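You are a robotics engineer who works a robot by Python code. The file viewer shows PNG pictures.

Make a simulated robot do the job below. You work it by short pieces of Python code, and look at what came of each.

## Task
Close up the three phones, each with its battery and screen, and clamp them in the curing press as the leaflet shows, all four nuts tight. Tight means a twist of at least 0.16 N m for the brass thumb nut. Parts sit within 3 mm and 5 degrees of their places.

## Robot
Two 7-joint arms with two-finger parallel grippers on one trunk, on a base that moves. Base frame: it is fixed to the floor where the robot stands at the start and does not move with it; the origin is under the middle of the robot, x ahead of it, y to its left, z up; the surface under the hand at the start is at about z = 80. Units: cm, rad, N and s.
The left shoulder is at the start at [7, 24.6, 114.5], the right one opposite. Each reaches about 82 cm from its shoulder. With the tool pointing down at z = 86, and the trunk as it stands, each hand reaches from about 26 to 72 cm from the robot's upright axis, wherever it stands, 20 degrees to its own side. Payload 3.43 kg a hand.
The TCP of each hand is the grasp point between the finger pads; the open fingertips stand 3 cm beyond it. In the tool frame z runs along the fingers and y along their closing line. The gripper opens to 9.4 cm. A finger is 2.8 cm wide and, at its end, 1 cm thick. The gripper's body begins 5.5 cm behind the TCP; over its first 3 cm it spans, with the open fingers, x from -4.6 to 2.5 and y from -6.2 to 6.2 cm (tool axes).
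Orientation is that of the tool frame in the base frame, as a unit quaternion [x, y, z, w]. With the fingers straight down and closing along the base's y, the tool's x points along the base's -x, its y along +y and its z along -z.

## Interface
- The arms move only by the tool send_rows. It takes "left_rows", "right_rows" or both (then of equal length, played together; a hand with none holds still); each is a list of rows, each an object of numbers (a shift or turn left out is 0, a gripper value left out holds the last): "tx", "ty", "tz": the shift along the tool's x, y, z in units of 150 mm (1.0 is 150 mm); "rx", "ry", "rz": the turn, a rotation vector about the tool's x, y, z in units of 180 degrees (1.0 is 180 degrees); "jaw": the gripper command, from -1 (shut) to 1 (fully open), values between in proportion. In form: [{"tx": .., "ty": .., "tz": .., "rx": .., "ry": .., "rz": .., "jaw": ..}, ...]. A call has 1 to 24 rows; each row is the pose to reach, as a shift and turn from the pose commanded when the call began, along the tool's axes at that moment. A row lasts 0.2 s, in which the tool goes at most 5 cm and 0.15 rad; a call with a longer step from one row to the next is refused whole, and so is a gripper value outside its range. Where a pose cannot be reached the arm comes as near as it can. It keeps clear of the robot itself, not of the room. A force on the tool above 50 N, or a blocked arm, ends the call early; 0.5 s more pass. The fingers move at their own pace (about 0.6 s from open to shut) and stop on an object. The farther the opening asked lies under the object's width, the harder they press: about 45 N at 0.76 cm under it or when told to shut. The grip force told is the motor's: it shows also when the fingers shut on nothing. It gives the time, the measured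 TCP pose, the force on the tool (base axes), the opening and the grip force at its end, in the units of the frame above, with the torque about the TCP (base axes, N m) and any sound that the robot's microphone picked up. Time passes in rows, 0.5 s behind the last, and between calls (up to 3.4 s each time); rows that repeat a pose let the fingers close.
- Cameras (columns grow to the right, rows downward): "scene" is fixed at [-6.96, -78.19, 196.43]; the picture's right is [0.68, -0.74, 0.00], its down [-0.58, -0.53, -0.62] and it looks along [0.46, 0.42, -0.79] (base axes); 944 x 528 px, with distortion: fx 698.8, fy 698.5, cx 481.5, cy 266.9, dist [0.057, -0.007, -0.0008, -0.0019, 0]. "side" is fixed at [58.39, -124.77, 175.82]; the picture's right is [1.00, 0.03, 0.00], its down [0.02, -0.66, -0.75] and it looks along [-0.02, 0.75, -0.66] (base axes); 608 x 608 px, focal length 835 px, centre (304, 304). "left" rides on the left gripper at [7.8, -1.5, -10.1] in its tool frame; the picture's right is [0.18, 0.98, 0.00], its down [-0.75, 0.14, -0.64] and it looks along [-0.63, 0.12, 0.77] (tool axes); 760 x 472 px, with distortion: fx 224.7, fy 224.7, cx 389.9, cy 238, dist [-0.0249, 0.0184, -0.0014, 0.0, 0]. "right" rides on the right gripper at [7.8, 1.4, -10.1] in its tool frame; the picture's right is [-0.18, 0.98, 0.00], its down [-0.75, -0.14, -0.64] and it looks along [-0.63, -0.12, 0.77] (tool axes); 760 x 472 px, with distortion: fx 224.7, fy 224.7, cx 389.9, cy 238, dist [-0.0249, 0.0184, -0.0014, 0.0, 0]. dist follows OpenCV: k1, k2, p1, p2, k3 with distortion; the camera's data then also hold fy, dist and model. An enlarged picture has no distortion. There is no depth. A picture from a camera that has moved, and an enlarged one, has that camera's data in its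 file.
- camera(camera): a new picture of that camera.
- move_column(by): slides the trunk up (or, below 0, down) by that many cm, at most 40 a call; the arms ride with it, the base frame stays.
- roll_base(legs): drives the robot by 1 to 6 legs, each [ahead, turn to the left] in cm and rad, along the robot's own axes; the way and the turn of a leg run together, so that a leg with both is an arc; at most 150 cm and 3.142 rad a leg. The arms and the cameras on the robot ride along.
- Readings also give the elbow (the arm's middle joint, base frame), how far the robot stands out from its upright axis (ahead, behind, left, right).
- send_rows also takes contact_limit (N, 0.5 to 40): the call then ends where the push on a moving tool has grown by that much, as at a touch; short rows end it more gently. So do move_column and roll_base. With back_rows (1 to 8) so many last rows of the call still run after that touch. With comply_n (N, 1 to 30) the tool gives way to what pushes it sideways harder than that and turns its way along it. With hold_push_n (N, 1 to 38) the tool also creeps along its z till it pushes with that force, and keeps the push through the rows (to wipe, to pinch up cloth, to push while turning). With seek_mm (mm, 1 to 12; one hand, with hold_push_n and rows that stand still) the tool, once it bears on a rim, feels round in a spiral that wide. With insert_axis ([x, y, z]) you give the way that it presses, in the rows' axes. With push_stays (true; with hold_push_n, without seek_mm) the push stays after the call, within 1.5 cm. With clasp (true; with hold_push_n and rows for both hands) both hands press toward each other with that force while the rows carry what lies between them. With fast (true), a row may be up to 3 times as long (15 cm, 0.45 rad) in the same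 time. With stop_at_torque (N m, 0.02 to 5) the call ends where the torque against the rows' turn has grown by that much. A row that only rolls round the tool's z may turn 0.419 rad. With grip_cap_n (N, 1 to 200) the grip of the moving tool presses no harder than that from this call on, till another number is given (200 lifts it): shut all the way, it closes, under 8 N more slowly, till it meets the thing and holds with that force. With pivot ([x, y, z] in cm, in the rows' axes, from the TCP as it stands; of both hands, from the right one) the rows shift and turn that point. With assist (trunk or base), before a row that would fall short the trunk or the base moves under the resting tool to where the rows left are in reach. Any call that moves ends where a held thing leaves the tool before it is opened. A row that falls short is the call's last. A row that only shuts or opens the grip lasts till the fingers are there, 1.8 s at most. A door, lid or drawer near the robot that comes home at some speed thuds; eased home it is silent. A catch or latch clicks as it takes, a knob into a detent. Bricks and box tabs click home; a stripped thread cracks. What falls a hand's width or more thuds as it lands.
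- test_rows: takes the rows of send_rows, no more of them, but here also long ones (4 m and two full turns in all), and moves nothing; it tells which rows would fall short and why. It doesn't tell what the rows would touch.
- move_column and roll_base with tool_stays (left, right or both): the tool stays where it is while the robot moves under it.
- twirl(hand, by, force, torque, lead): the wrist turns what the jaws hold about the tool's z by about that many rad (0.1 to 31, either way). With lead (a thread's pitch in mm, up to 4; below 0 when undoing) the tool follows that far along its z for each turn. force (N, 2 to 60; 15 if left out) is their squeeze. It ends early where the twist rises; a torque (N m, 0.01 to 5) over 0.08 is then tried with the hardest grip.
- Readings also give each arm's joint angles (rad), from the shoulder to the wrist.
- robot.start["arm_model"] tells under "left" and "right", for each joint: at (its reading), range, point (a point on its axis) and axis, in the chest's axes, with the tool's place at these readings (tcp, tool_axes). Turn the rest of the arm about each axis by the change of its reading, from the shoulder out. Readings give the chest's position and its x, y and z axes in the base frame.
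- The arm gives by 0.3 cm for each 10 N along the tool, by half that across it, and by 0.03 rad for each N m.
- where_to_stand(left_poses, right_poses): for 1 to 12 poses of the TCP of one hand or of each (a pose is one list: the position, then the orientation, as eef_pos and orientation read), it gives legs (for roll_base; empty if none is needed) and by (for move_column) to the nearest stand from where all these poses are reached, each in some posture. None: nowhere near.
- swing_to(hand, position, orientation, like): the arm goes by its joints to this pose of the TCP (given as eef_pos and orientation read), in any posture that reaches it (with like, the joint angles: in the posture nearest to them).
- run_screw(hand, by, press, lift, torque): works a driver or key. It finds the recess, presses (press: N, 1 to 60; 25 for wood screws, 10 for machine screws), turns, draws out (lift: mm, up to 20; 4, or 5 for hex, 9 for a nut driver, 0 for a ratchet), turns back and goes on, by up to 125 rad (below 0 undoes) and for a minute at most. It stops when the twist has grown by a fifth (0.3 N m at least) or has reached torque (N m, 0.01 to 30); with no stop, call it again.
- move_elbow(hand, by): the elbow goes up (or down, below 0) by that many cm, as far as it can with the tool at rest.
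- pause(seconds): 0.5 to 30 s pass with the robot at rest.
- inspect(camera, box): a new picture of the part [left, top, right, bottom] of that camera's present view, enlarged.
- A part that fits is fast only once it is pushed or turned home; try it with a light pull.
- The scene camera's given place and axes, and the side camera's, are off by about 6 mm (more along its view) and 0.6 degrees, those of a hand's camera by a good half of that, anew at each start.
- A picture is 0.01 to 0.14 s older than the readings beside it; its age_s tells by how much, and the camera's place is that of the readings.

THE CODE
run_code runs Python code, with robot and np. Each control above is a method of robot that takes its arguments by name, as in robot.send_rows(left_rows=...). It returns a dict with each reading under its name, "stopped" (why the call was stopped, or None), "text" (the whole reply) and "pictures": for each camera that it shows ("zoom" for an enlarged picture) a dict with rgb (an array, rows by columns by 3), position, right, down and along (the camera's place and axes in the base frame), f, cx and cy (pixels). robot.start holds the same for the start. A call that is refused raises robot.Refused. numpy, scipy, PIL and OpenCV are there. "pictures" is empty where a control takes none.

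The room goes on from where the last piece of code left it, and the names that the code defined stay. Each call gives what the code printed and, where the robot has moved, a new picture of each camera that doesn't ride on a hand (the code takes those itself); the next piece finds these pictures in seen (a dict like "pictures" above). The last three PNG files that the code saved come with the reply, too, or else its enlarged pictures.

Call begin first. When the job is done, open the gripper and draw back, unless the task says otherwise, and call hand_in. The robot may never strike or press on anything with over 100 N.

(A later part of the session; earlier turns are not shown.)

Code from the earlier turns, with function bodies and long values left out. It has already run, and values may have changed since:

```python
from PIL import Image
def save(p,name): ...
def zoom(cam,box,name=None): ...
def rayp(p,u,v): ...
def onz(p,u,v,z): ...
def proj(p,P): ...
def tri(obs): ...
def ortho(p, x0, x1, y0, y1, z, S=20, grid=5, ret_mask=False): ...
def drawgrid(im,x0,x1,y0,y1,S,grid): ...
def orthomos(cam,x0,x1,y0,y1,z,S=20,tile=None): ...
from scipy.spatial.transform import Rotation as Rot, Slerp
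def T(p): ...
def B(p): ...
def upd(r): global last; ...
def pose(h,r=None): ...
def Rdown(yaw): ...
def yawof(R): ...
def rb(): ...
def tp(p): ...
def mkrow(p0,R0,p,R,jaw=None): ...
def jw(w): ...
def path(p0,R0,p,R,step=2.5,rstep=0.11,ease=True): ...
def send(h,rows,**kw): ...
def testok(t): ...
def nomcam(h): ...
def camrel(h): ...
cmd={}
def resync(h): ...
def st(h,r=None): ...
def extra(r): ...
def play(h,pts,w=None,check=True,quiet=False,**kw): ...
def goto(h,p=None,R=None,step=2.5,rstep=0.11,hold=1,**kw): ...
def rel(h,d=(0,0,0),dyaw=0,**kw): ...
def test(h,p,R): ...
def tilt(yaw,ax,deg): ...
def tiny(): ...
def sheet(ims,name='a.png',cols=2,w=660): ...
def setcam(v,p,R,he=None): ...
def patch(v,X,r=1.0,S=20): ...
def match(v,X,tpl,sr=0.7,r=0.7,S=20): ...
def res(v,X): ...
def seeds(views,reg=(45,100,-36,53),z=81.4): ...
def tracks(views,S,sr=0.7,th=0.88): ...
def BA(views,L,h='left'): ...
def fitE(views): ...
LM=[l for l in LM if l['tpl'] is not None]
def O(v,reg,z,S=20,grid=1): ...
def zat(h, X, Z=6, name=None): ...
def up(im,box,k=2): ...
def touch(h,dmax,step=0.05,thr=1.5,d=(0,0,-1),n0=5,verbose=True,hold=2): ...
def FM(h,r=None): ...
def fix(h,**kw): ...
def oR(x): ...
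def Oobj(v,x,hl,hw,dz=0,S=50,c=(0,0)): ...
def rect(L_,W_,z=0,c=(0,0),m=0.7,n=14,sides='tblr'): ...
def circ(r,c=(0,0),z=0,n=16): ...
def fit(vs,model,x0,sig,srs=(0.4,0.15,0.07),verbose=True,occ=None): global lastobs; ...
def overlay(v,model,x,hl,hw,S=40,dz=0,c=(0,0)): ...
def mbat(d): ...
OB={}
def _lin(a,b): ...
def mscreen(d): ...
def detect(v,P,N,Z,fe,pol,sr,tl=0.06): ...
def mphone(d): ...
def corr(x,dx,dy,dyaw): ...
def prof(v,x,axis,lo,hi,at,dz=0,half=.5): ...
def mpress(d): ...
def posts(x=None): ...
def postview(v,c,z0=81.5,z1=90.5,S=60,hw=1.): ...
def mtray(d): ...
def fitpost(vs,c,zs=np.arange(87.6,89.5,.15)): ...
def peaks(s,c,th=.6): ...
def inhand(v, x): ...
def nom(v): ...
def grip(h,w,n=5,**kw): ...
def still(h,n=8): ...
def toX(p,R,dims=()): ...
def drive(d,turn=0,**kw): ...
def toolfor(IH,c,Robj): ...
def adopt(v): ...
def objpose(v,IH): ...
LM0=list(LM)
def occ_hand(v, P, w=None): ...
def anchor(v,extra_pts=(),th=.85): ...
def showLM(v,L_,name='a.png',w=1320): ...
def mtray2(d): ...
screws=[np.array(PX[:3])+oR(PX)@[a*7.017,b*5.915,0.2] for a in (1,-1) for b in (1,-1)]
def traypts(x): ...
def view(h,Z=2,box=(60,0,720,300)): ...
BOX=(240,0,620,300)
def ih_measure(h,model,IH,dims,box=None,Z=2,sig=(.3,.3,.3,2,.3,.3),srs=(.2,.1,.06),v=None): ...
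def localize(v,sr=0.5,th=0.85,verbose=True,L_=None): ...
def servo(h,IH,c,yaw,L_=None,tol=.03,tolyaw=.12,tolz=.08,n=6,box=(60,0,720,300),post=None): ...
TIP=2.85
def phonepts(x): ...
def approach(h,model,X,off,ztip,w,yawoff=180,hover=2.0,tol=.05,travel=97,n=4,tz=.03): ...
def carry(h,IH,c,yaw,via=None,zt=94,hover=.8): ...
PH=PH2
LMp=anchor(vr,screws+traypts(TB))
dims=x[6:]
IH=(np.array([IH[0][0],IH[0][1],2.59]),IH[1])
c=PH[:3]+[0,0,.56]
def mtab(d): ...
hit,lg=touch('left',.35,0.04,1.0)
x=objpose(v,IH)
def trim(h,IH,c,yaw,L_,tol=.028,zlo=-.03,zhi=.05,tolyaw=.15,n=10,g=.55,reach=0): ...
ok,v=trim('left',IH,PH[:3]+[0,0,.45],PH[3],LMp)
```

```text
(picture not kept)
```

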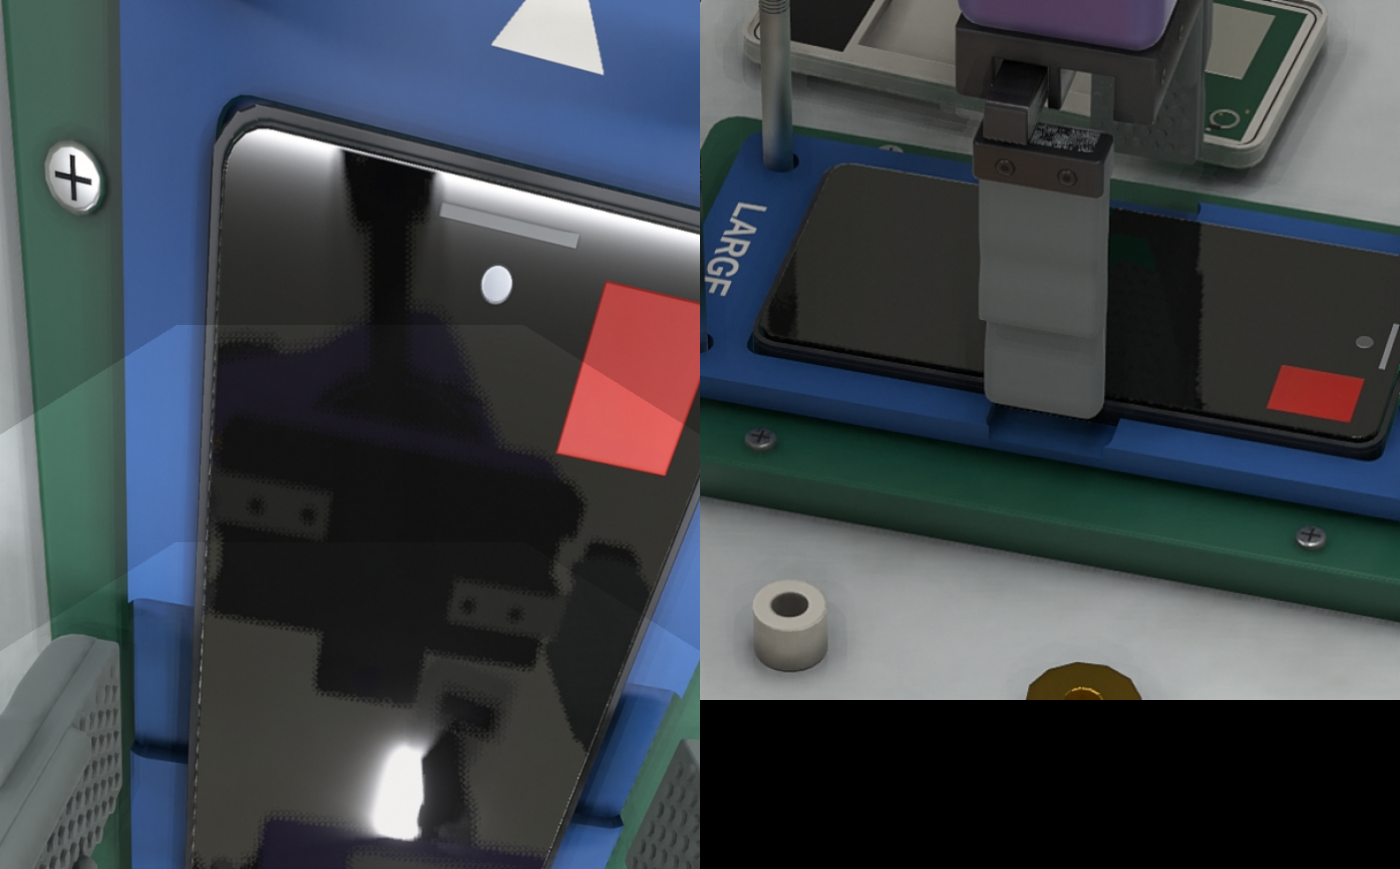

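```python
def probe(h,u,v_,z,L_,yaw=180):
    goto(h,[u,v_,z+TIP+.8],yaw,w=0,quiet=True,hold=2); goto(h,[u,v_,z+TIP+.3],yaw,hold=2,quiet=True)
    hit,lg=touch(h,.7,0.05,1.8,verbose=False,n0=4)
    v=view(h,2); localize(v,L_=L_,verbose=False); print('probe',round(u,1),round(v_,1),hit,'F %.1f'%lg[-1][3],'z %.3f'%(v['tp'][2]-TIP),'lm',v.get('nlm'))
    rel(h,(0,0,.9),quiet=True); return v['tp'][2]-TIP
for a,b in ((3,-2),(-5,2)):
    print(probe('left',PH[0]+a,PH[1]+b,PH[2]+.3,LMp)-PH[2])
goto('left',[57,2.1,98],180,step=2,quiet=True)
print(test('left',[56,-20,95],180)); print(test('left',[57.16,-21.7,84],90)); print(test('left',[48.3,-27.6,84],90))
```

```text
probe 62.5 0.2 True F 2.7 z 82.964 lm 19
0.30239317531318477
probe 54.5 4.2 True F 3.7 z 82.972 lm 14
0.31116680053867185
every row is in reach
every row is in reach
every row is in reach
at 372 s; pictures: scene, side, z.png
```

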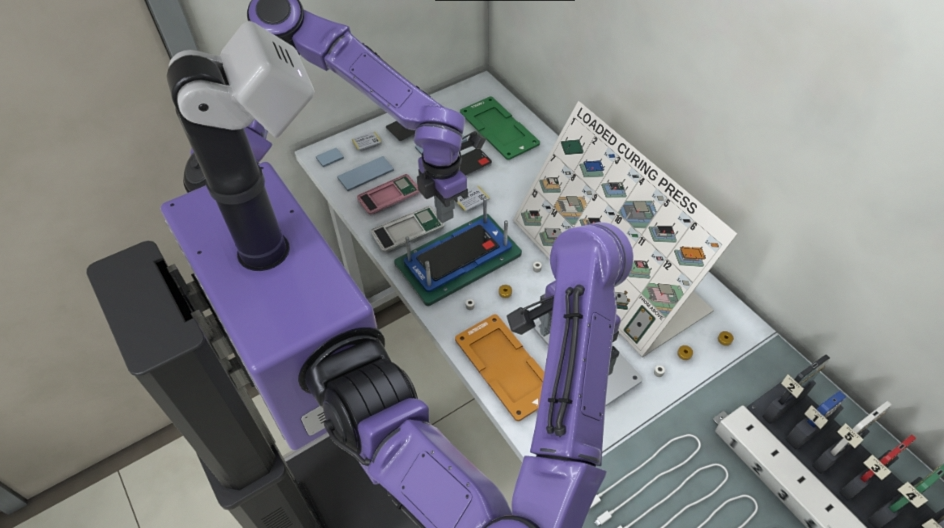

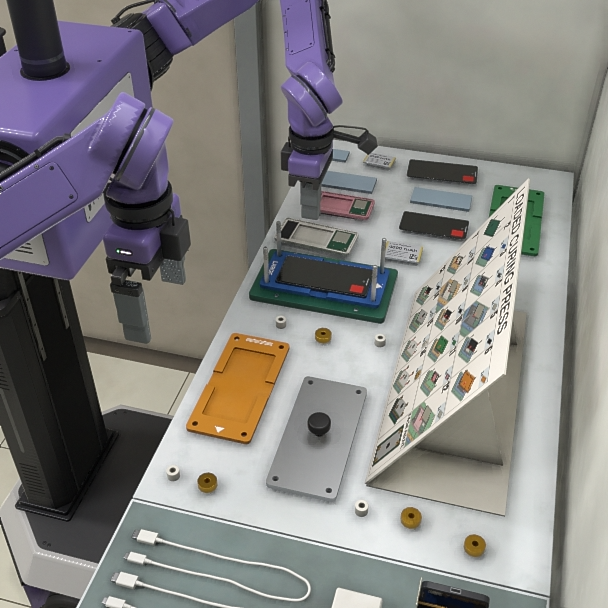

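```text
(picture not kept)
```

```python
resync('right'); goto('right',[48,-58,116],0)
goto('left',[57,-12,98],135,w=2.5,rstep=.13,quiet=True); goto('left',[57,-27.6,93],89.6,rstep=.13)
v=view('left',2); localize(v); adopt(v); vo=v
TF='yel'; OB['orange']=fit([v],mtray,OB['orange'],[1,1,.3,3,.05,.05]+[0]*6,srs=(.3,.12,.08),occ=occ_hand); save(v,'a.png')
```

```text
TEST: right hand would fall short: row 4, 5, 6, 7, 8, 9, 10 (row 4: joint 1, 6 at its end (1 is at the shoulder); short by 1.8 cm and 0.0 rad; another posture of the arm reaches the last pose; with assist the robot looks for a place from which the rows are in reach)
Traceback (most recent call last):
  File "code52", line 2, in <module>
    resync('right'); goto('right',[48,-58,116],0)
                     ~~~~^^^^^^^^^^^^^^^^^^^^^^^^
  File "code12", line 33, in goto
    r=play(h,path(p0,R0,p,R,step,rstep)+[(p,R)]*hold,**kw)
  File "code12", line 21, in play
    if not testok(t): print('TEST:',t['text']); raise RuntimeError('unreachable')
                                                ^^^^^^^^^^^^^^^^^^^^^^^^^^^^^^^^^
RuntimeError: unreachable
at 372 s; pictures: scene, side
```

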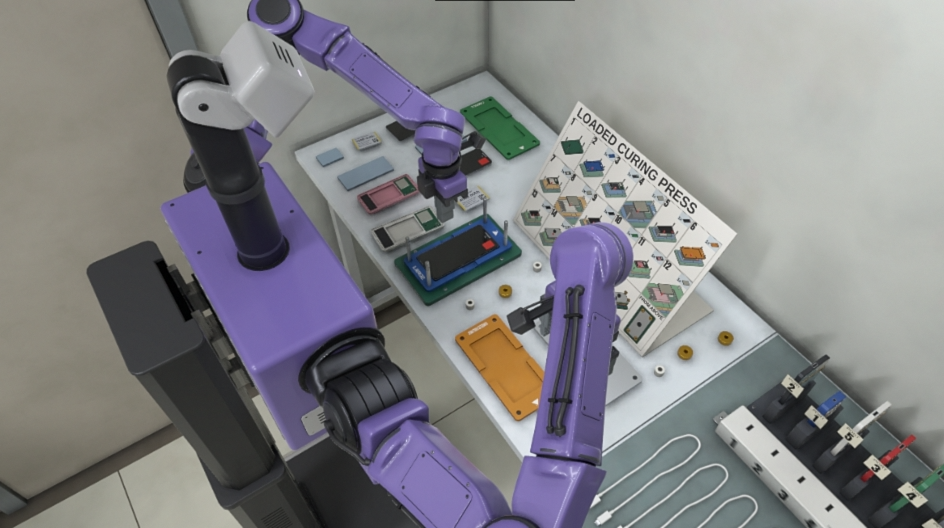

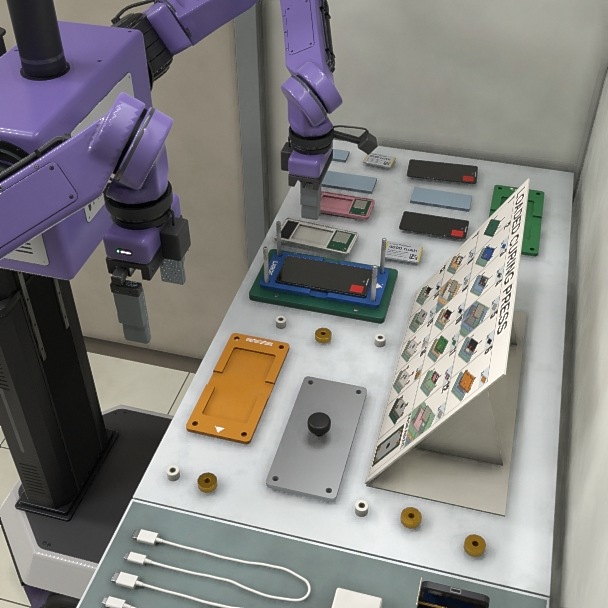

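```python
for p in ([56,-58,108],[58,-60,110],[54,-60,105]):
    t=test('right',p,0); print(p,t[:90])
    if t.startswith('every'): goto('right',p,0); break
goto('left',[57,-12,98],135,w=2.5,rstep=.13,quiet=True); goto('left',[57,-27.6,93],89.6,rstep=.13)
v=view('left',2); localize(v); adopt(v); vo=v
TF='yel'; OB['orange']=fit([v],mtray,OB['orange'],[1,1,.3,3,.05,.05]+[0]*6,srs=(.3,.12,.08),occ=occ_hand); save(v,'a.png')
```

```text
[56, -58, 108] every row is in reach
r t375 cmd [ 56. -58. 108.] err [-0.04  0.   -0.06] yaw -0.05 tilt [-0.01  0.11] F [ 0.2  0.7 -0.2] M [ 0.01 -0.02  0.  ] w 9.4 g 0.1 elb [ 25. -64. 115.] q [ 2.84  1.61  0.69  1.87 -0.48 -2.54  1.31] 
l t379 cmd [ 57.  -27.6  93. ] err [0.06 0.05 0.16] yaw 89.69 tilt [-0.14 -0.18] F [-0.1  0.4  0.2] M [ 0.    0.   -0.04] w 2.5 g 0.2 elb [ 50.   4. 121.] q [ 1.85 -0.26  1.23  1.27  1.52  1.51 -0.59] 
loc n 5 med px 0.08 dp [ 0.016 -0.098  0.196] drot [-0.   -0.01  0.02]
[ 52.751 -24.739  81.169 -90.409   0.003  -0.124  21.175   9.997  14.888   7.095   0.43    0.367] n 95 inl 0.95 med 0.28
at 379 s; pictures: scene, side, z.png, a.png
```

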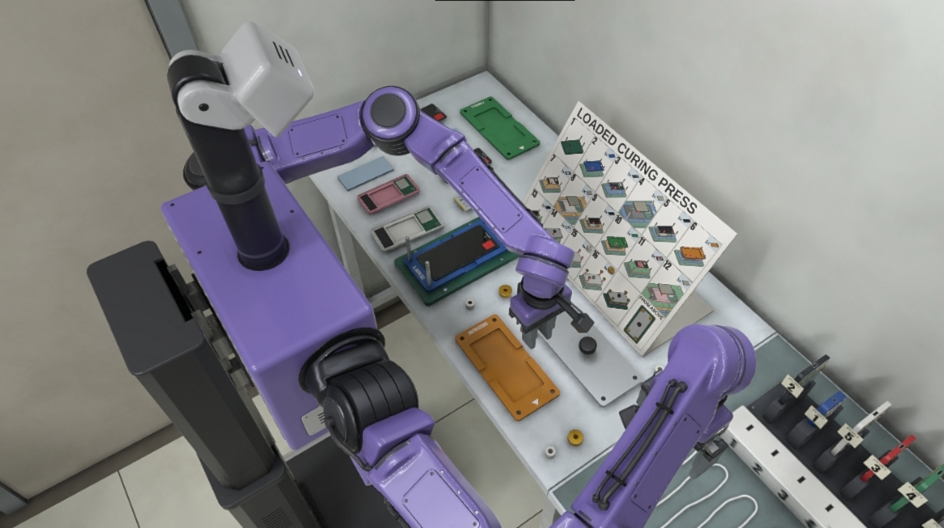

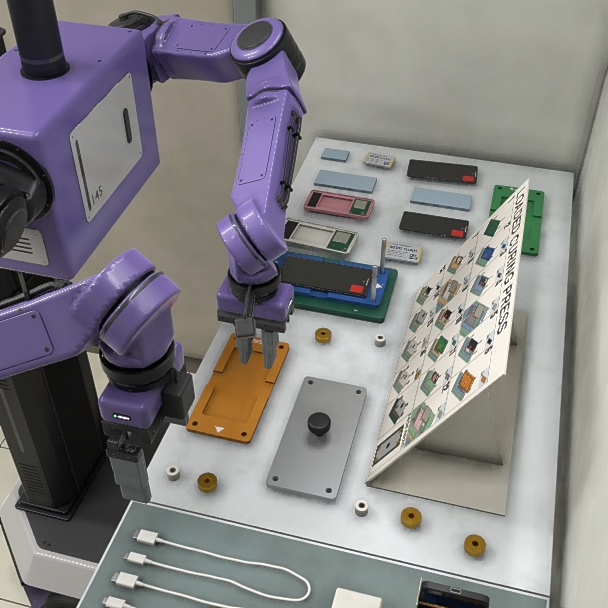

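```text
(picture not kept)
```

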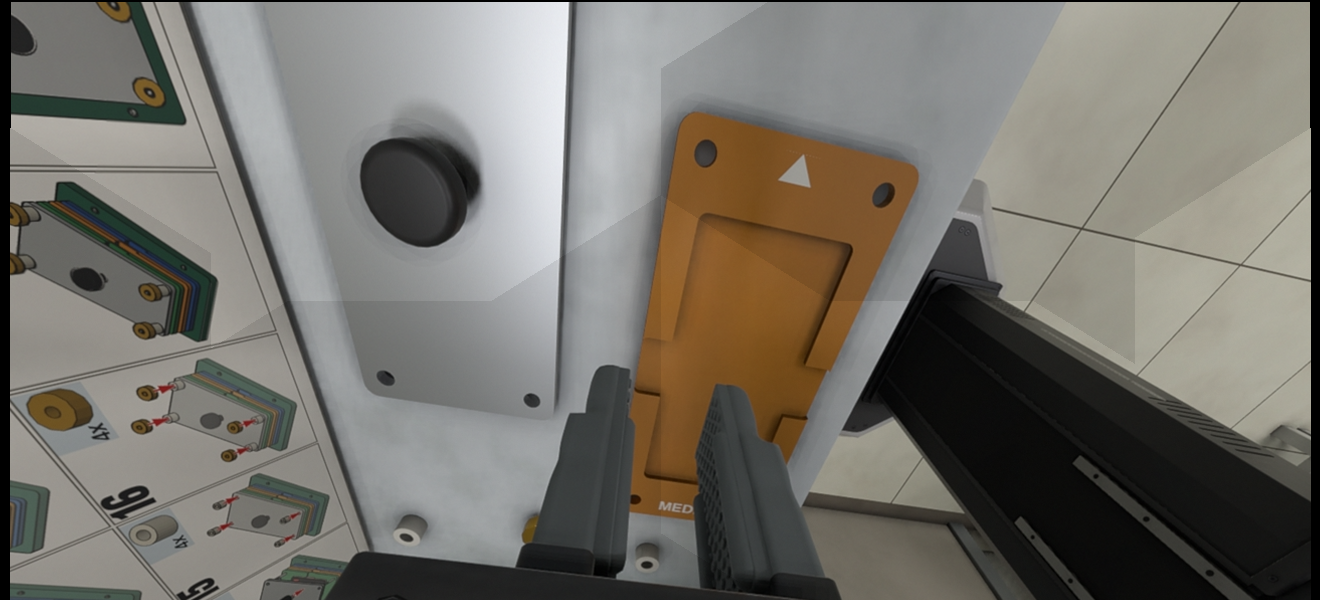

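```python
TBOX=(262,0,760,290)
def picktray(X,off,yawoff,w):
    global BOX
    BOX=(280,0,660,300)
    v,x=approach('left',mtray,X,off,-.25,w,yawoff=yawoff,travel=None,n=2,tol=.08,tz=.08)
    hit,lg=touch('left',.5,0.04,1.5); assert hit
    rel('left',(0,0,.09),quiet=True,hold=3); print(FM('left'))
    v=view('left',2,BOX); x=fit([v],mtray,x,[1,1,.3,3,.05,.05]+[0]*6,srs=(.2,.1,.07),occ=occ_hand); I=inhand(v,x); print(I[0].round(3))
    grip('left',0,n=6,grip_cap_n=200)
    rel('left',(0,0,.8),step=.15,quiet=True); print(still('left'))
    I,v,x=ih_measure('left',mtray,I,X[6:],box=TBOX,Z=3,sig=(.3,.3,.3,2,1,1))
    BOX=(240,0,620,300); save(v,'a.png'); return I
TF='yel'; IH=picktray(OB['orange'],(3.0,4.275),180,2.5); dims=OB['orange'][6:]
```

```text
[ 52.784 -24.731  81.324 -90.406   0.011  -0.011  21.175   9.997  14.888   7.095   0.43    0.367] n 71 inl 0.82 med 0.54
  off [ 0.033  0.009 -1.85 ] yaw 0.18 z 81.32 tilt [-0.12 -0.12]
  off [-0.027  0.003 -0.624] yaw -0.06 z 81.30 tilt [0.12 0.25]
  off [ 0.04  -0.011  0.013] yaw -0.05 z 81.31 tilt [0.07 0.27]
l t384 cmd [ 57.01 -27.76  83.9 ] err [-0.05  0.12 -0.15] yaw 89.69 tilt [-0.04  0.32] F [ 0.8  0.1 -0.4] M [-0.04 -0.04  0.02] w 2.5 g 0.0 elb [ 50.   3. 116.] q [ 1.66 -0.32  1.11  1.19  1.45  1.37 -0.53] 
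F0 [ 0.07 -0.2   0.15] [ 0.037  0.019 -0.01 ]
[[83.78 -0.11  0.24 -0.3  -0.05 -0.01  0.06]
 [83.74 -0.17 -0.02 -0.08 -0.07  0.02  0.03]
 [83.7   0.24  0.22 -0.05 -0.02 -0.    0.03]
 [83.66 -0.17  0.16  0.12 -0.06 -0.02  0.01]
 [83.62  0.43  0.82  1.46 -0.06  0.02  0.02]
 [83.58  0.01  0.76  1.74 -0.08 -0.02  0.01]]
(array([0.1213533 , 0.00856605, 1.75      ]), array([0.0388948 , 0.00933781, 0.01      ]))
[ 52.789 -24.707  81.275 -90.483   0.414  -0.042  21.175   9.997  14.888   7.095   0.43    0.367] n 70 inl 0.79 med 0.42
[-3.018  4.248  2.392]
l t393 cmd [ 57.01 -27.76  83.67] err [ 0.07 -0.   -0.01] yaw 89.69 tilt [-0.25  0.05] F [0.6 0.  1. ] M [ 0.19 -0.06  0.03] w 1.38 g 45.1 elb [ 50.   3. 115.] q [ 1.65 -0.32  1.11  1.18  1.45  1.37 -0.53] 
(array([-0.04082422, -0.21548407, -1.72      ]), array([-0.05872808, -0.05523597,  0.01      ]))
  inhand [-3.028  4.265  2.41 ] change deg [-0.08  0.08 -0.11] n 67
at 397 s; pictures: scene, side, z.png, a.png
```

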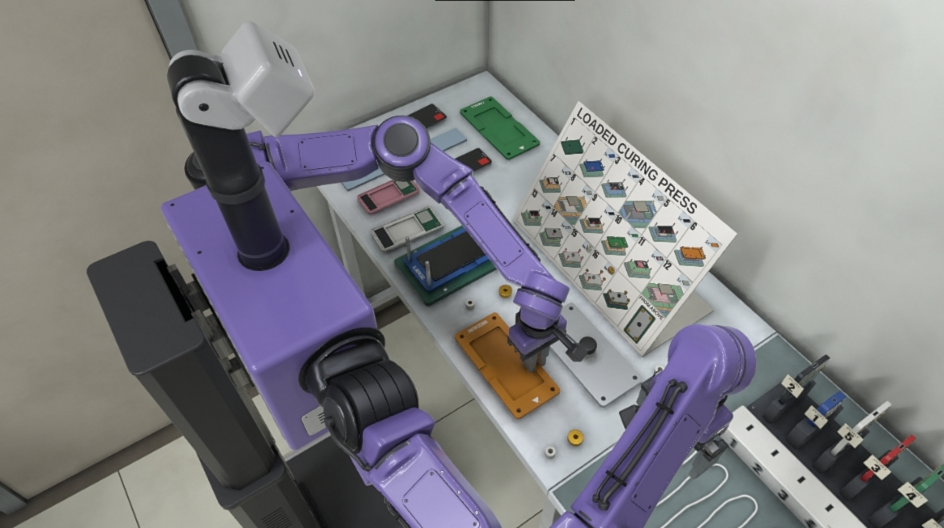

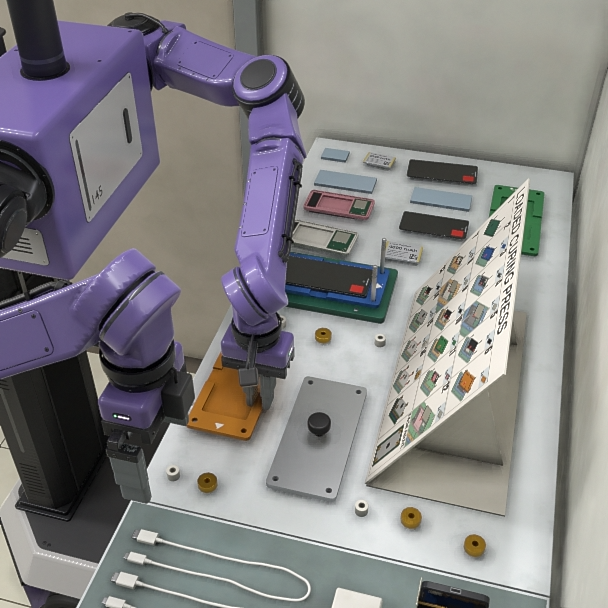

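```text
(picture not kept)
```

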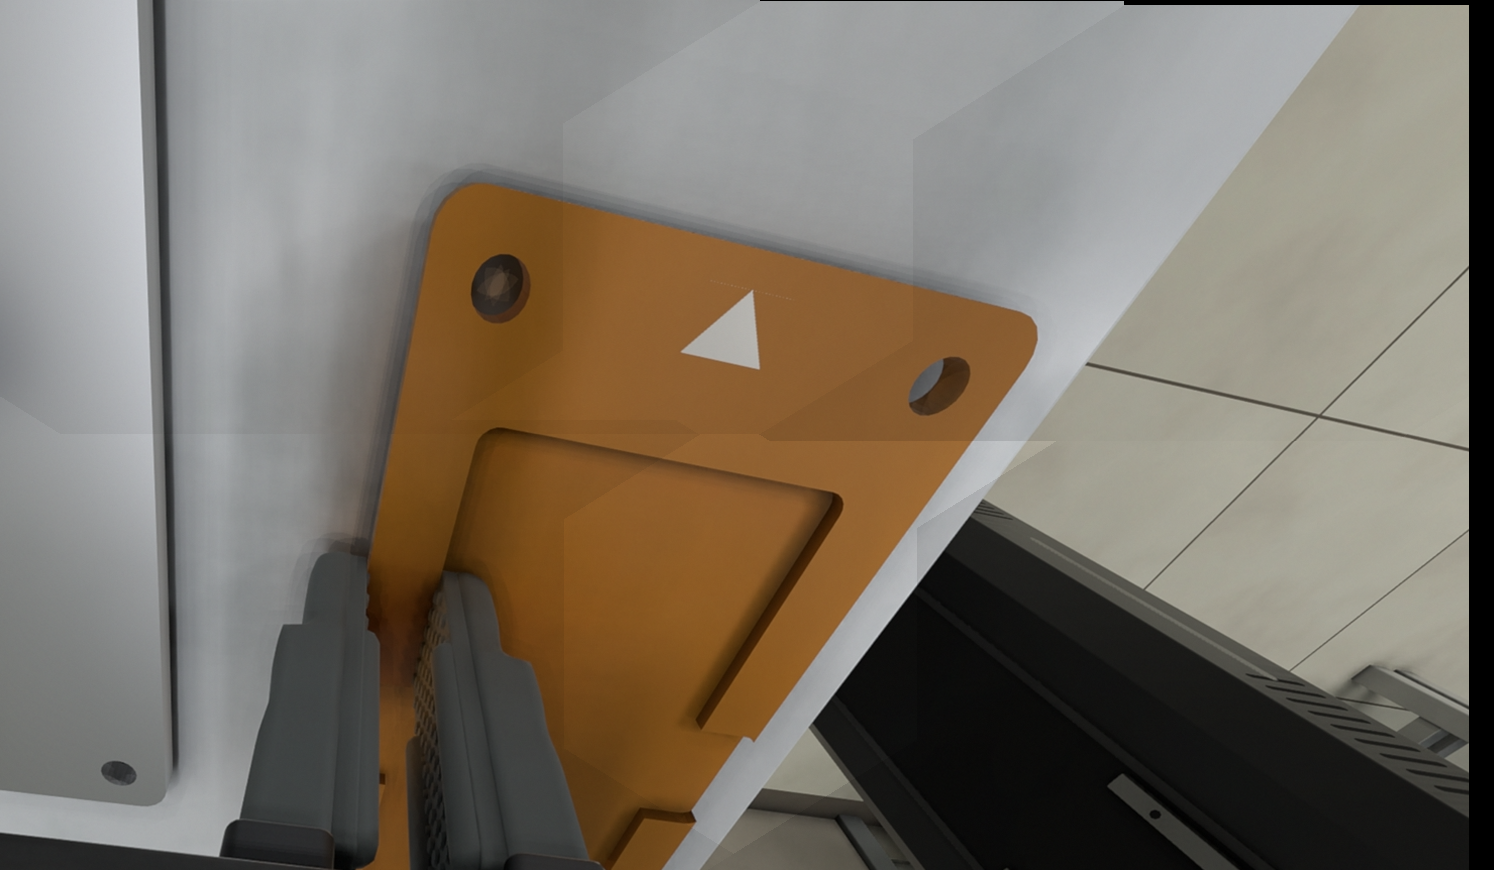

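```python
PC0=np.array([59.45,2.115]); PYAW=-.07
rel('left',(0,0,3),step=1,quiet=True); rel('left',(0,0,10),step=2,quiet=True)
for c,yw in (([56,-12,95],-45),([*PC0,94.5],PYAW)):
    goto('left',*toolfor(IH,c,yw),rstep=.1,quiet=True)
goto('left',*toolfor(IH,[*PC0,91.8],PYAW),step=1,hold=3)
IH,v,x=ih_measure('left',mtray,IH,dims,box=TBOX,Z=3,sig=(.3,.3,.3,2,.5,.5))
v=view('left',2); localize(v); adopt(v); print(objpose(v,IH).round(3)); goto('left',*toolfor(IH,[*PC0,91.4],PYAW),step=1,hold=3,quiet=True)
ok,v=trim('left',IH,[*PC0,91.3],PYAW,LM0,tol=.045,zlo=-.1,zhi=.15,n=5); save(v,'a.png')
```

```text
l t407 cmd [62.49  6.38 94.18] err [ 0.15  0.19 -0.28] yaw 179.72 tilt [-0.52 -0.52] F [ 0.7 -0.2 -1.2] M [ 0.04 -0.05 -0.03] w 1.38 g 45.4 elb [ 44.  33. 124.] q [2.03 0.78 1.   1.95 1.39 1.47 0.61] 
  inhand [-3.03   4.261  2.412] change deg [ 0.07 -0.03  0.04] n 67
loc n 27 med px 0.10 dp [ 0.091  0.167 -0.271] drot [-0.07 -0.04  0.01]
[59.517  2.279 91.567 -0.264 -0.279  0.283]
  err [0.02  0.027 0.098] yaw 0.32 tilt [ 0.29 -0.08] lm 29 Fz -1.5
  err [-0.002  0.044  0.071] yaw -0.23 tilt [-0.    0.11] lm 28 Fz -1.7
  err [0.003 0.051 0.068] yaw -0.20 tilt [-0.01  0.13] lm 27 Fz -1.6
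  err [-0.038 -0.002 -0.07 ] yaw 0.25 tilt [-0.04 -0.25] lm 28 Fz -1.5
  err [-0.015  0.002 -0.036] yaw 0.22 tilt [-0.02 -0.25] lm 29 Fz -1.4
  err [-0.017  0.002 -0.04 ] yaw 0.22 tilt [-0.02 -0.24] lm 27 Fz -1.2
at 413 s; pictures: scene, side, z.png, a.png
```

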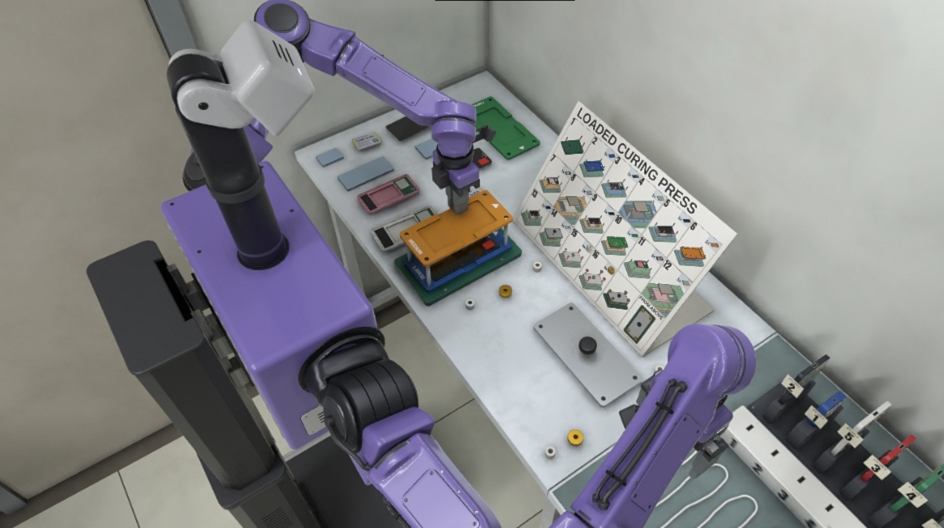

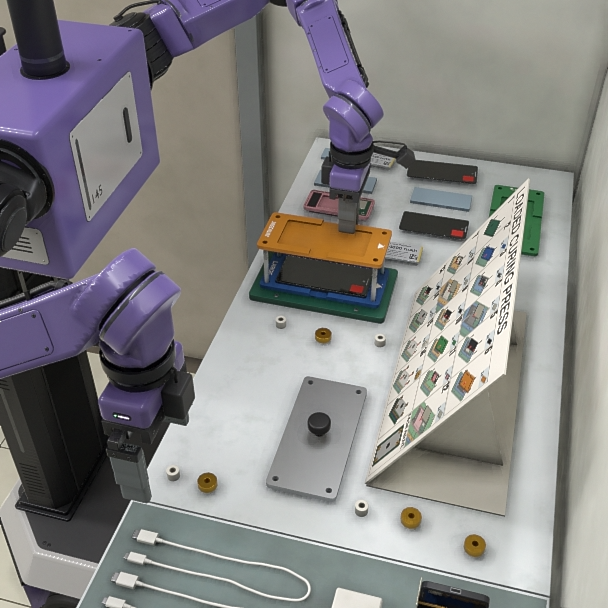

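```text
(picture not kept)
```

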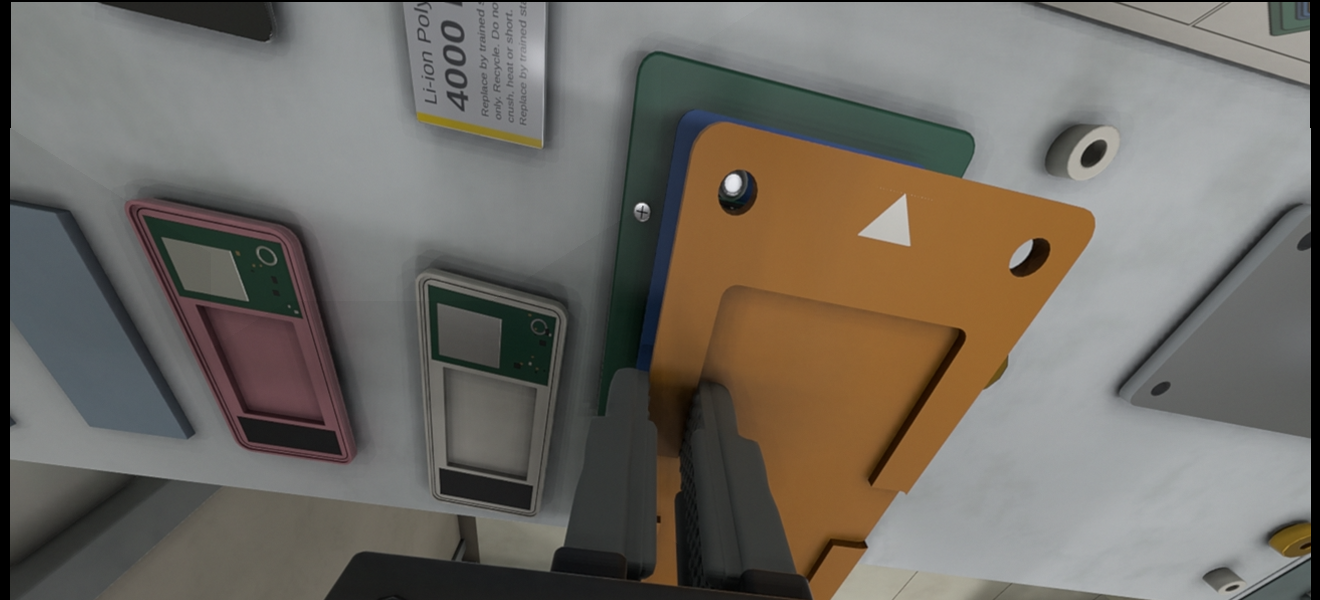

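```python
def lower_on_posts(IH,ztop):
    hit,lg=touch('left',1.8,0.15,2.5,verbose=False); print(hit,abs(lg[:,1:4]).max(0).round(2)); assert not hit
    d=cmd['left'][0][2]-IH[0][2]-ztop-.45
    hit,lg=touch('left',d,0.35,2.5,verbose=False); print(hit,abs(lg[:,1:4]).max(0).round(2),lg[-1].round(2)); assert not hit
    hit,lg=touch('left',.9,0.06,2.8); assert hit
    v=view('left',2); localize(v); x=objpose(v,IH); print(x.round(3)); return x
x=lower_on_posts(IH,83.93)
assert abs(x[2]-83.93)<.15
grip('left',2.3,quiet=True); rel('left',(0,0,1),step=.4,quiet=True); rel('left',(0,0,1.2),quiet=True)
def trayref(x,dims):
    goto('left',[59.45,2.11,x[2]+4.6],180,quiet=True); grip('left',9.4,quiet=True); goto('left',[59.45,2.11,x[2]+4.0],180,hold=3)
    vr=view('left',2); localize(vr,L_=LMp); adopt(vr)
    TB=fit([vr],mtray2,np.r_[x[:3],PYAW,0,0,dims],[1,1,.05,3,.1,.1]+[0]*6,srs=(.2,.12,.08),occ=occ_hand)
    Image.fromarray(overlay(vr,mtray2,TB,11,7,40).transpose(1,0,2)).save('b.png'); return vr,TB
vr,TB=trayref(x,dims)
```

```text
False [0.75 0.96 0.65]
False [0.88 1.35 0.65] [86.79  0.63  0.28 -0.55  0.03  0.01  0.09]
F0 [ 0.08  0.92 -1.39] [ 0.089 -0.03   0.01 ]
[[86.61 -0.08 -0.21 -0.19 -0.02 -0.03 -0.04]
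 [86.55 -0.28 -1.23  0.05 -0.03 -0.03 -0.04]
 [86.49  0.23  0.36  0.49 -0.01  0.01  0.04]
 [86.43  0.8   0.24  0.69  0.02  0.    0.07]
 [86.37  0.68  0.1   2.44 -0.05  0.2   0.14]
 [86.31  0.17 -0.29  3.66 -0.05  0.17  0.07]]
loc n 19 med px 0.19 dp [-0.02   0.029  0.103] drot [-0.05  0.01  0.08]
[59.458  2.077 84.023 -0.2    0.092 -0.061]
l t449 cmd [59.45  2.11 88.02] err [-0.18  0.11  0.07] yaw 179.95 tilt [0.09 0.24] F [-0.8  0.6  0.3] M [0.01 0.01 0.01] w 9.4 g 0.0 elb [ 47.  30. 121.] q [1.9  0.66 0.99 2.   1.28 1.34 0.87] 
loc n 16 med px 0.05 dp [-0.116 -0.033 -0.018] drot [ 0.07  0.   -0.01]
[59.451  2.026 84.006 -0.074  0.013  0.015 21.175  9.997 14.888  7.095  0.43   0.367] n 107 inl 0.84 med 0.50
at 449 s; pictures: scene, side, z.png, b.png
```

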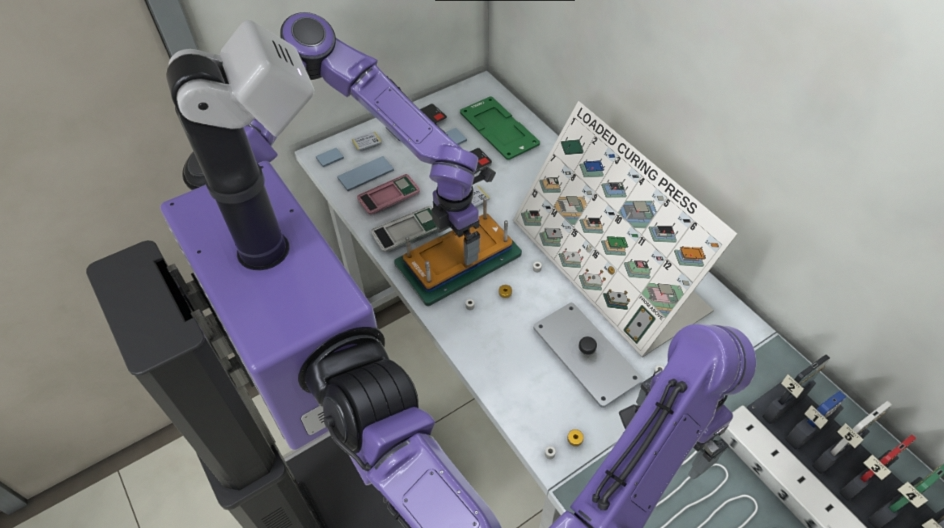

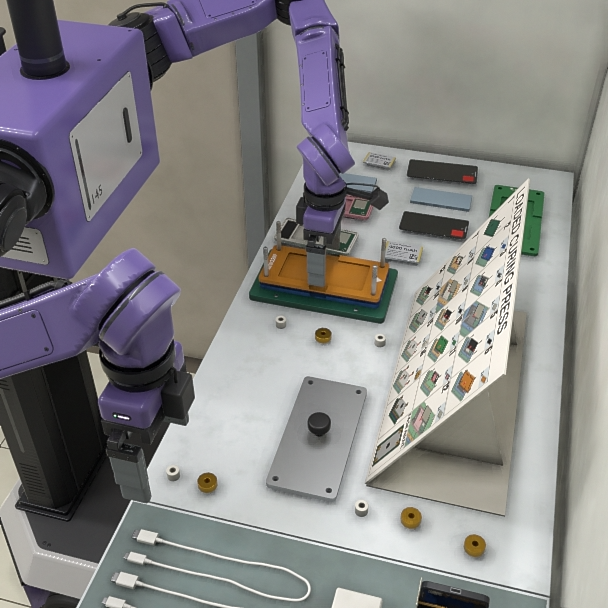

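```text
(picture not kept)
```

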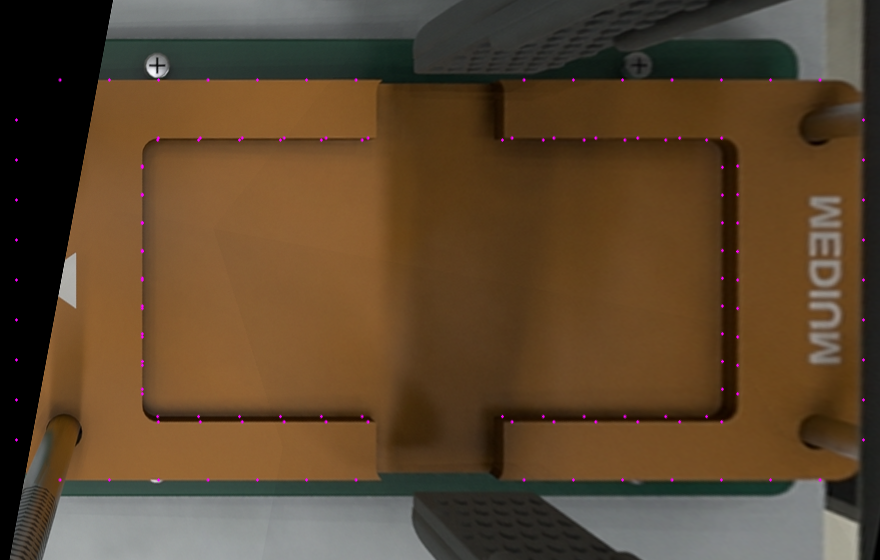

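```python
def traypts(x):
    R=oR(x)
    return [x[:3]+R@[a,b,0] for a,b in [(1.57,5),(1.57,-5),(-1.57,5),(-1.57,-5),(-9.6,1.5),(-9.6,0),(-9.6,-1.5)]]
plate_holes=[]
def gone(X,hl,hw):
    global LM0,LM,LMp
    def keep(l):
        q=oR(X).T@(l['X']-X[:3]); return not(abs(q[0])<hl and abs(q[1])<hw)
    LM0=[l for l in LM0 if keep(l)]; LM=LM0; LMp=[l for l in LMp if keep(l)]
gone(OB['black'],8.6,4.2); gone(OB['b48'],4.2,3); gone(OB['sL'],8.4,4); gone(np.array([52.74,-24.67,81,-90,0,0]),11,5.5); gone(np.array([87.3,12.86,81,0,0,0]),11,5.5); gone(OB['white'],8,4)
LMp=anchor(vr,screws[0:1]+screws[2:3]+traypts(TB)); print(len(LM0),len(LMp)); showLM(vr,LMp,'b.png',900)
goto('left',[59.45,2.1,96],180,step=2,quiet=True)
def pickphone(k,w):
    v,x=approach('left',mphone,OB[k],(0,0),-.3,w,travel=95,tol=.06,tz=.06)
    I=inhand(v,x); print(I[0].round(3))
    grip('left',0,n=8,grip_cap_n=15)
    rel('left',(0,0,1.5),step=.4,quiet=True,hold=3)
    I,v,x=ih_measure('left',mphone,I,x[6:],sig=(.3,.3,.3,2,.15,.15)); save(v,'a.png'); return I
IH=pickphone('white',7.8); dims=OB['white'][6:]
```

```text
48 15
[54.562 14.894 81.481 -4.728  0.002 -0.002 14.237  6.415  3.867  5.976  4.868  6.914  4.913 -0.802  2.287  5.801 -5.665] n 124 inl 0.98 med 0.22
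  off [-0.044 -0.051 -1.883] yaw -0.41 z 81.48 tilt [-0.08 -0.42]
  off [ 0.02   0.014 -0.59 ] yaw 0.09 z 81.49 tilt [ 0.25 -0.06]
  off [ 0.024 -0.009  0.031] yaw 0.12 z 81.52 tilt [-0.17  0.16]
l t457 cmd [54.58 14.91 84.04] err [ 0.07  0.05 -0.17] yaw 175.31 tilt [-0.12  0.11] F [-0.5  0.2 -0.6] M [0.02 0.01 0.02] w 7.78 g 0.0 elb [ 37.  39. 118.] q [1.99 1.11 0.73 2.21 1.08 1.29 0.62] 
[0.033 0.014 2.518]
l t460 cmd [54.58 14.91 84.04] err [ 0.09  0.05 -0.2 ] yaw 175.31 tilt [-0.12  0.11] F [0.5 0.7 0.4] M [-0.02  0.01  0.  ] w 6.99 g 13.2 elb [ 38.  39. 119.] q [1.99 1.1  0.73 2.21 1.08 1.29 0.62] 
  inhand [0.015 0.005 2.489] change deg [0.03 0.07 0.03] n 111
at 462 s; pictures: scene, side, b.png, z.png, a.png
```

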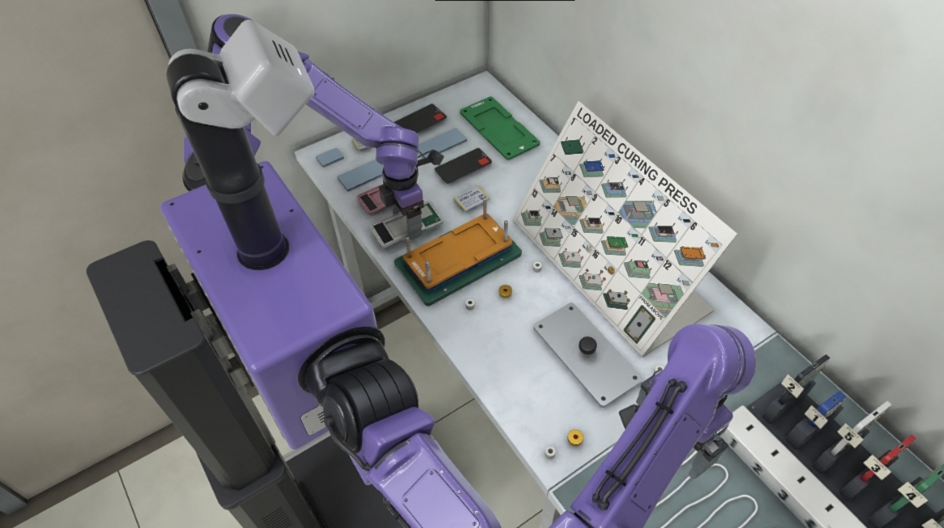

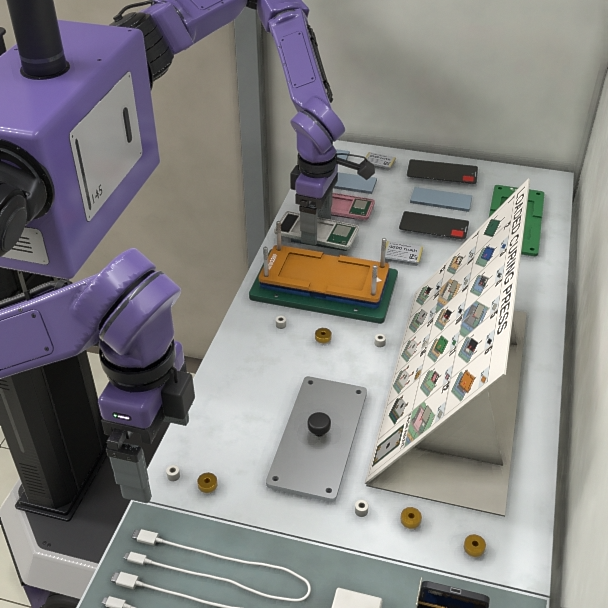

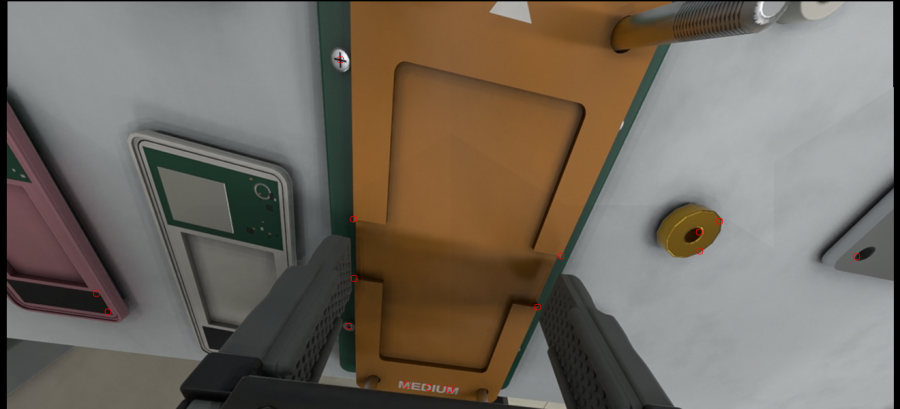

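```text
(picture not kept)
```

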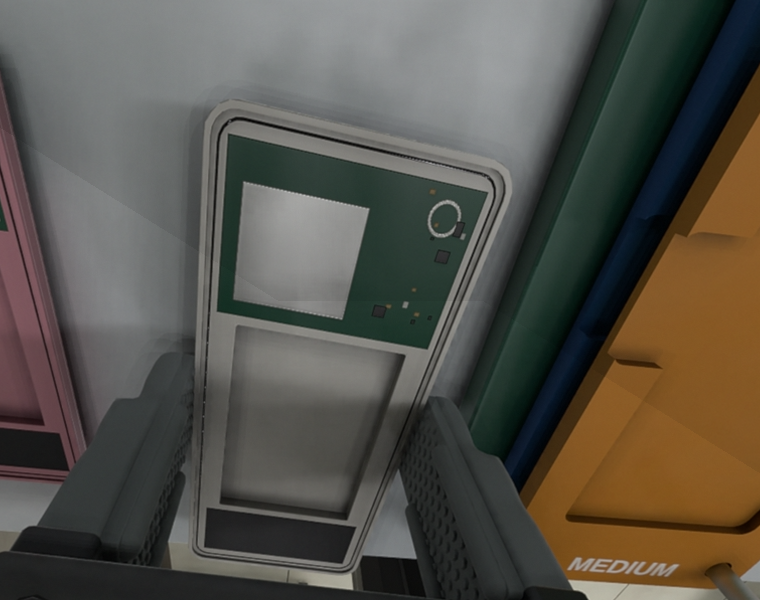

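```python
def placephone(IH,dims,TB,wopen):
    c=TB[:3]+[0,0,.72]
    carry('left',IH,c,TB[3])
    v=view('left',2); localize(v,L_=LMp); IH,v,x=ih_measure('left',mphone,IH,dims,v=v,sig=(.3,.3,.3,2,.1,.1)); adopt(v)
    goto('left',*toolfor(IH,c,TB[3]),step=.5,hold=3,quiet=True)
    ok,v=trim('left',IH,c,TB[3],LMp,tol=.035,zlo=-.08,zhi=.08,n=6); save(v,'b.png')
    hit,lg=touch('left',.9,0.06,2.0); assert hit
    v=view('left',2); localize(v,L_=LMp); IH,v,x=ih_measure('left',mphone,IH,dims,v=v); print((x[:6]-TB[:6]).round(3))
    assert x[2]-TB[2]<.2
    rel('left',(0,0,.08),quiet=True); grip('left',wopen,quiet=True); rel('left',(0,0,1.0),step=.4,hold=3,quiet=True)
    vr=view('left',2); localize(vr,L_=LMp); adopt(vr)
    PH=fit([vr],mphone,x,[1,1,.3,3,.2,.2]+[0]*11,srs=(.15,.07),occ=occ_hand); save(vr,'b.png')
    return vr,PH
vr,PH=placephone(IH,dims,TB,7.8)
```

```text
l t468 cmd [59.45  2.03 88.01] err [ 0.1   0.01 -0.14] yaw 179.61 tilt [0. 0.] F [-0.8  0.4 -1.6] M [-0.04 -0.02  0.01] w 6.99 g 13.0 elb [ 47.  30. 121.] q [1.92 0.65 0.97 2.   1.31 1.32 0.87] 
loc n 8 med px 0.10 dp [ 0.063 -0.032 -0.098] drot [ 0.08 -0.01 -0.  ]
  inhand [0.016 0.004 2.485] change deg [ 0.01 -0.   -0.  ] n 111
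  err [-0.039  0.038  0.017] yaw 0.27 tilt [ 0.14 -0.25] lm 8 Fz -0.7
  err [-0.018  0.035 -0.013] yaw 0.27 tilt [ 0.12 -0.24] lm 7 Fz -0.8
  err [-0.035 -0.048  0.035] yaw -0.13 tilt [-0.18  0.01] lm 6 Fz -0.8
  err [ 0.057  0.026 -0.043] yaw -0.13 tilt [-0.19  0.04] lm 6 Fz -0.3
  err [ 0.06   0.024 -0.04 ] yaw -0.11 tilt [-0.18  0.03] lm 7 Fz -0.8
  err [-0.072 -0.018  0.027] yaw -0.13 tilt [-0.14 -0.04] lm 8 Fz -0.6
  err [ 0.04  -0.08  -0.003] yaw -0.12 tilt [-0.19  0.05] lm 7 Fz -1.1
F0 [ 0.26  0.05 -0.53] [ 0.012 -0.007 -0.02 ]
[[86.8  -0.59  0.23 -0.31 -0.02  0.04  0.09]
 [86.74 -0.45  0.15 -0.1  -0.    0.02  0.04]
 [86.68 -0.46 -0.17  0.02 -0.03  0.01  0.03]
 [86.62 -0.24  0.03 -0.12  0.    0.03  0.04]
 [86.56 -0.26 -0.08  0.67 -0.04  0.02  0.05]
 [86.5  -0.56  0.41  2.93  0.09  0.01  0.06]]
loc n 7 med px 0.15 dp [-0.05   0.006  0.106] drot [ 0.1   0.02 -0.08]
  inhand [0.016 0.005 2.483] change deg [0.03 0.02 0.  ] n 111
[-0.019 -0.025  0.117 -0.109  0.011 -0.143]
loc n 6 med px 0.06 dp [-0.005 -0.026 -0.031] drot [ 0.17  0.02 -0.04]
[59.438  2.002 84.122 -0.181  0.109 -0.032 14.237  6.415  3.867  5.976  4.868  6.914  4.913 -0.802  2.287  5.801 -5.665] n 124 inl 0.99 med 0.21
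at 488 s; pictures: scene, side, z.png, b.png
```

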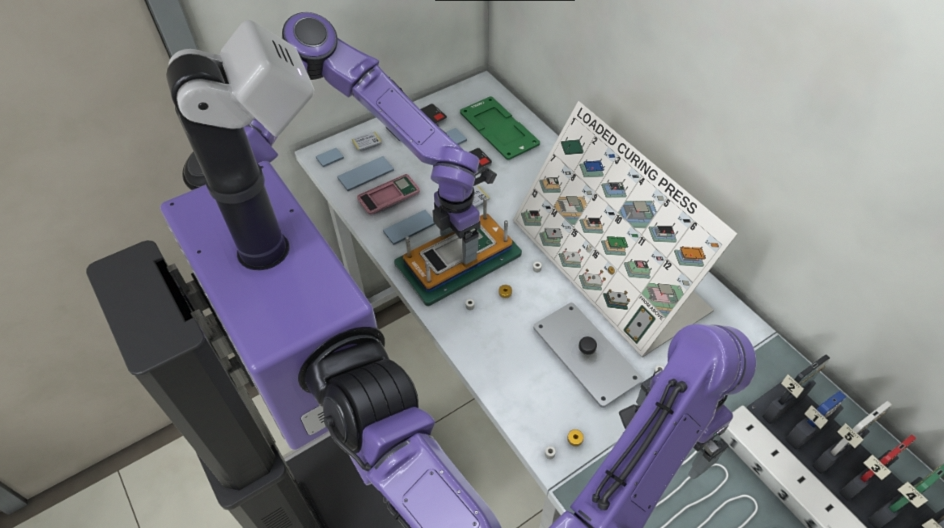

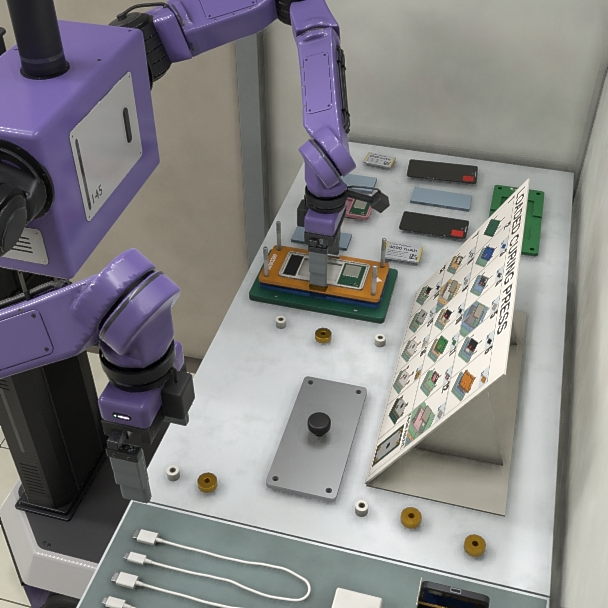

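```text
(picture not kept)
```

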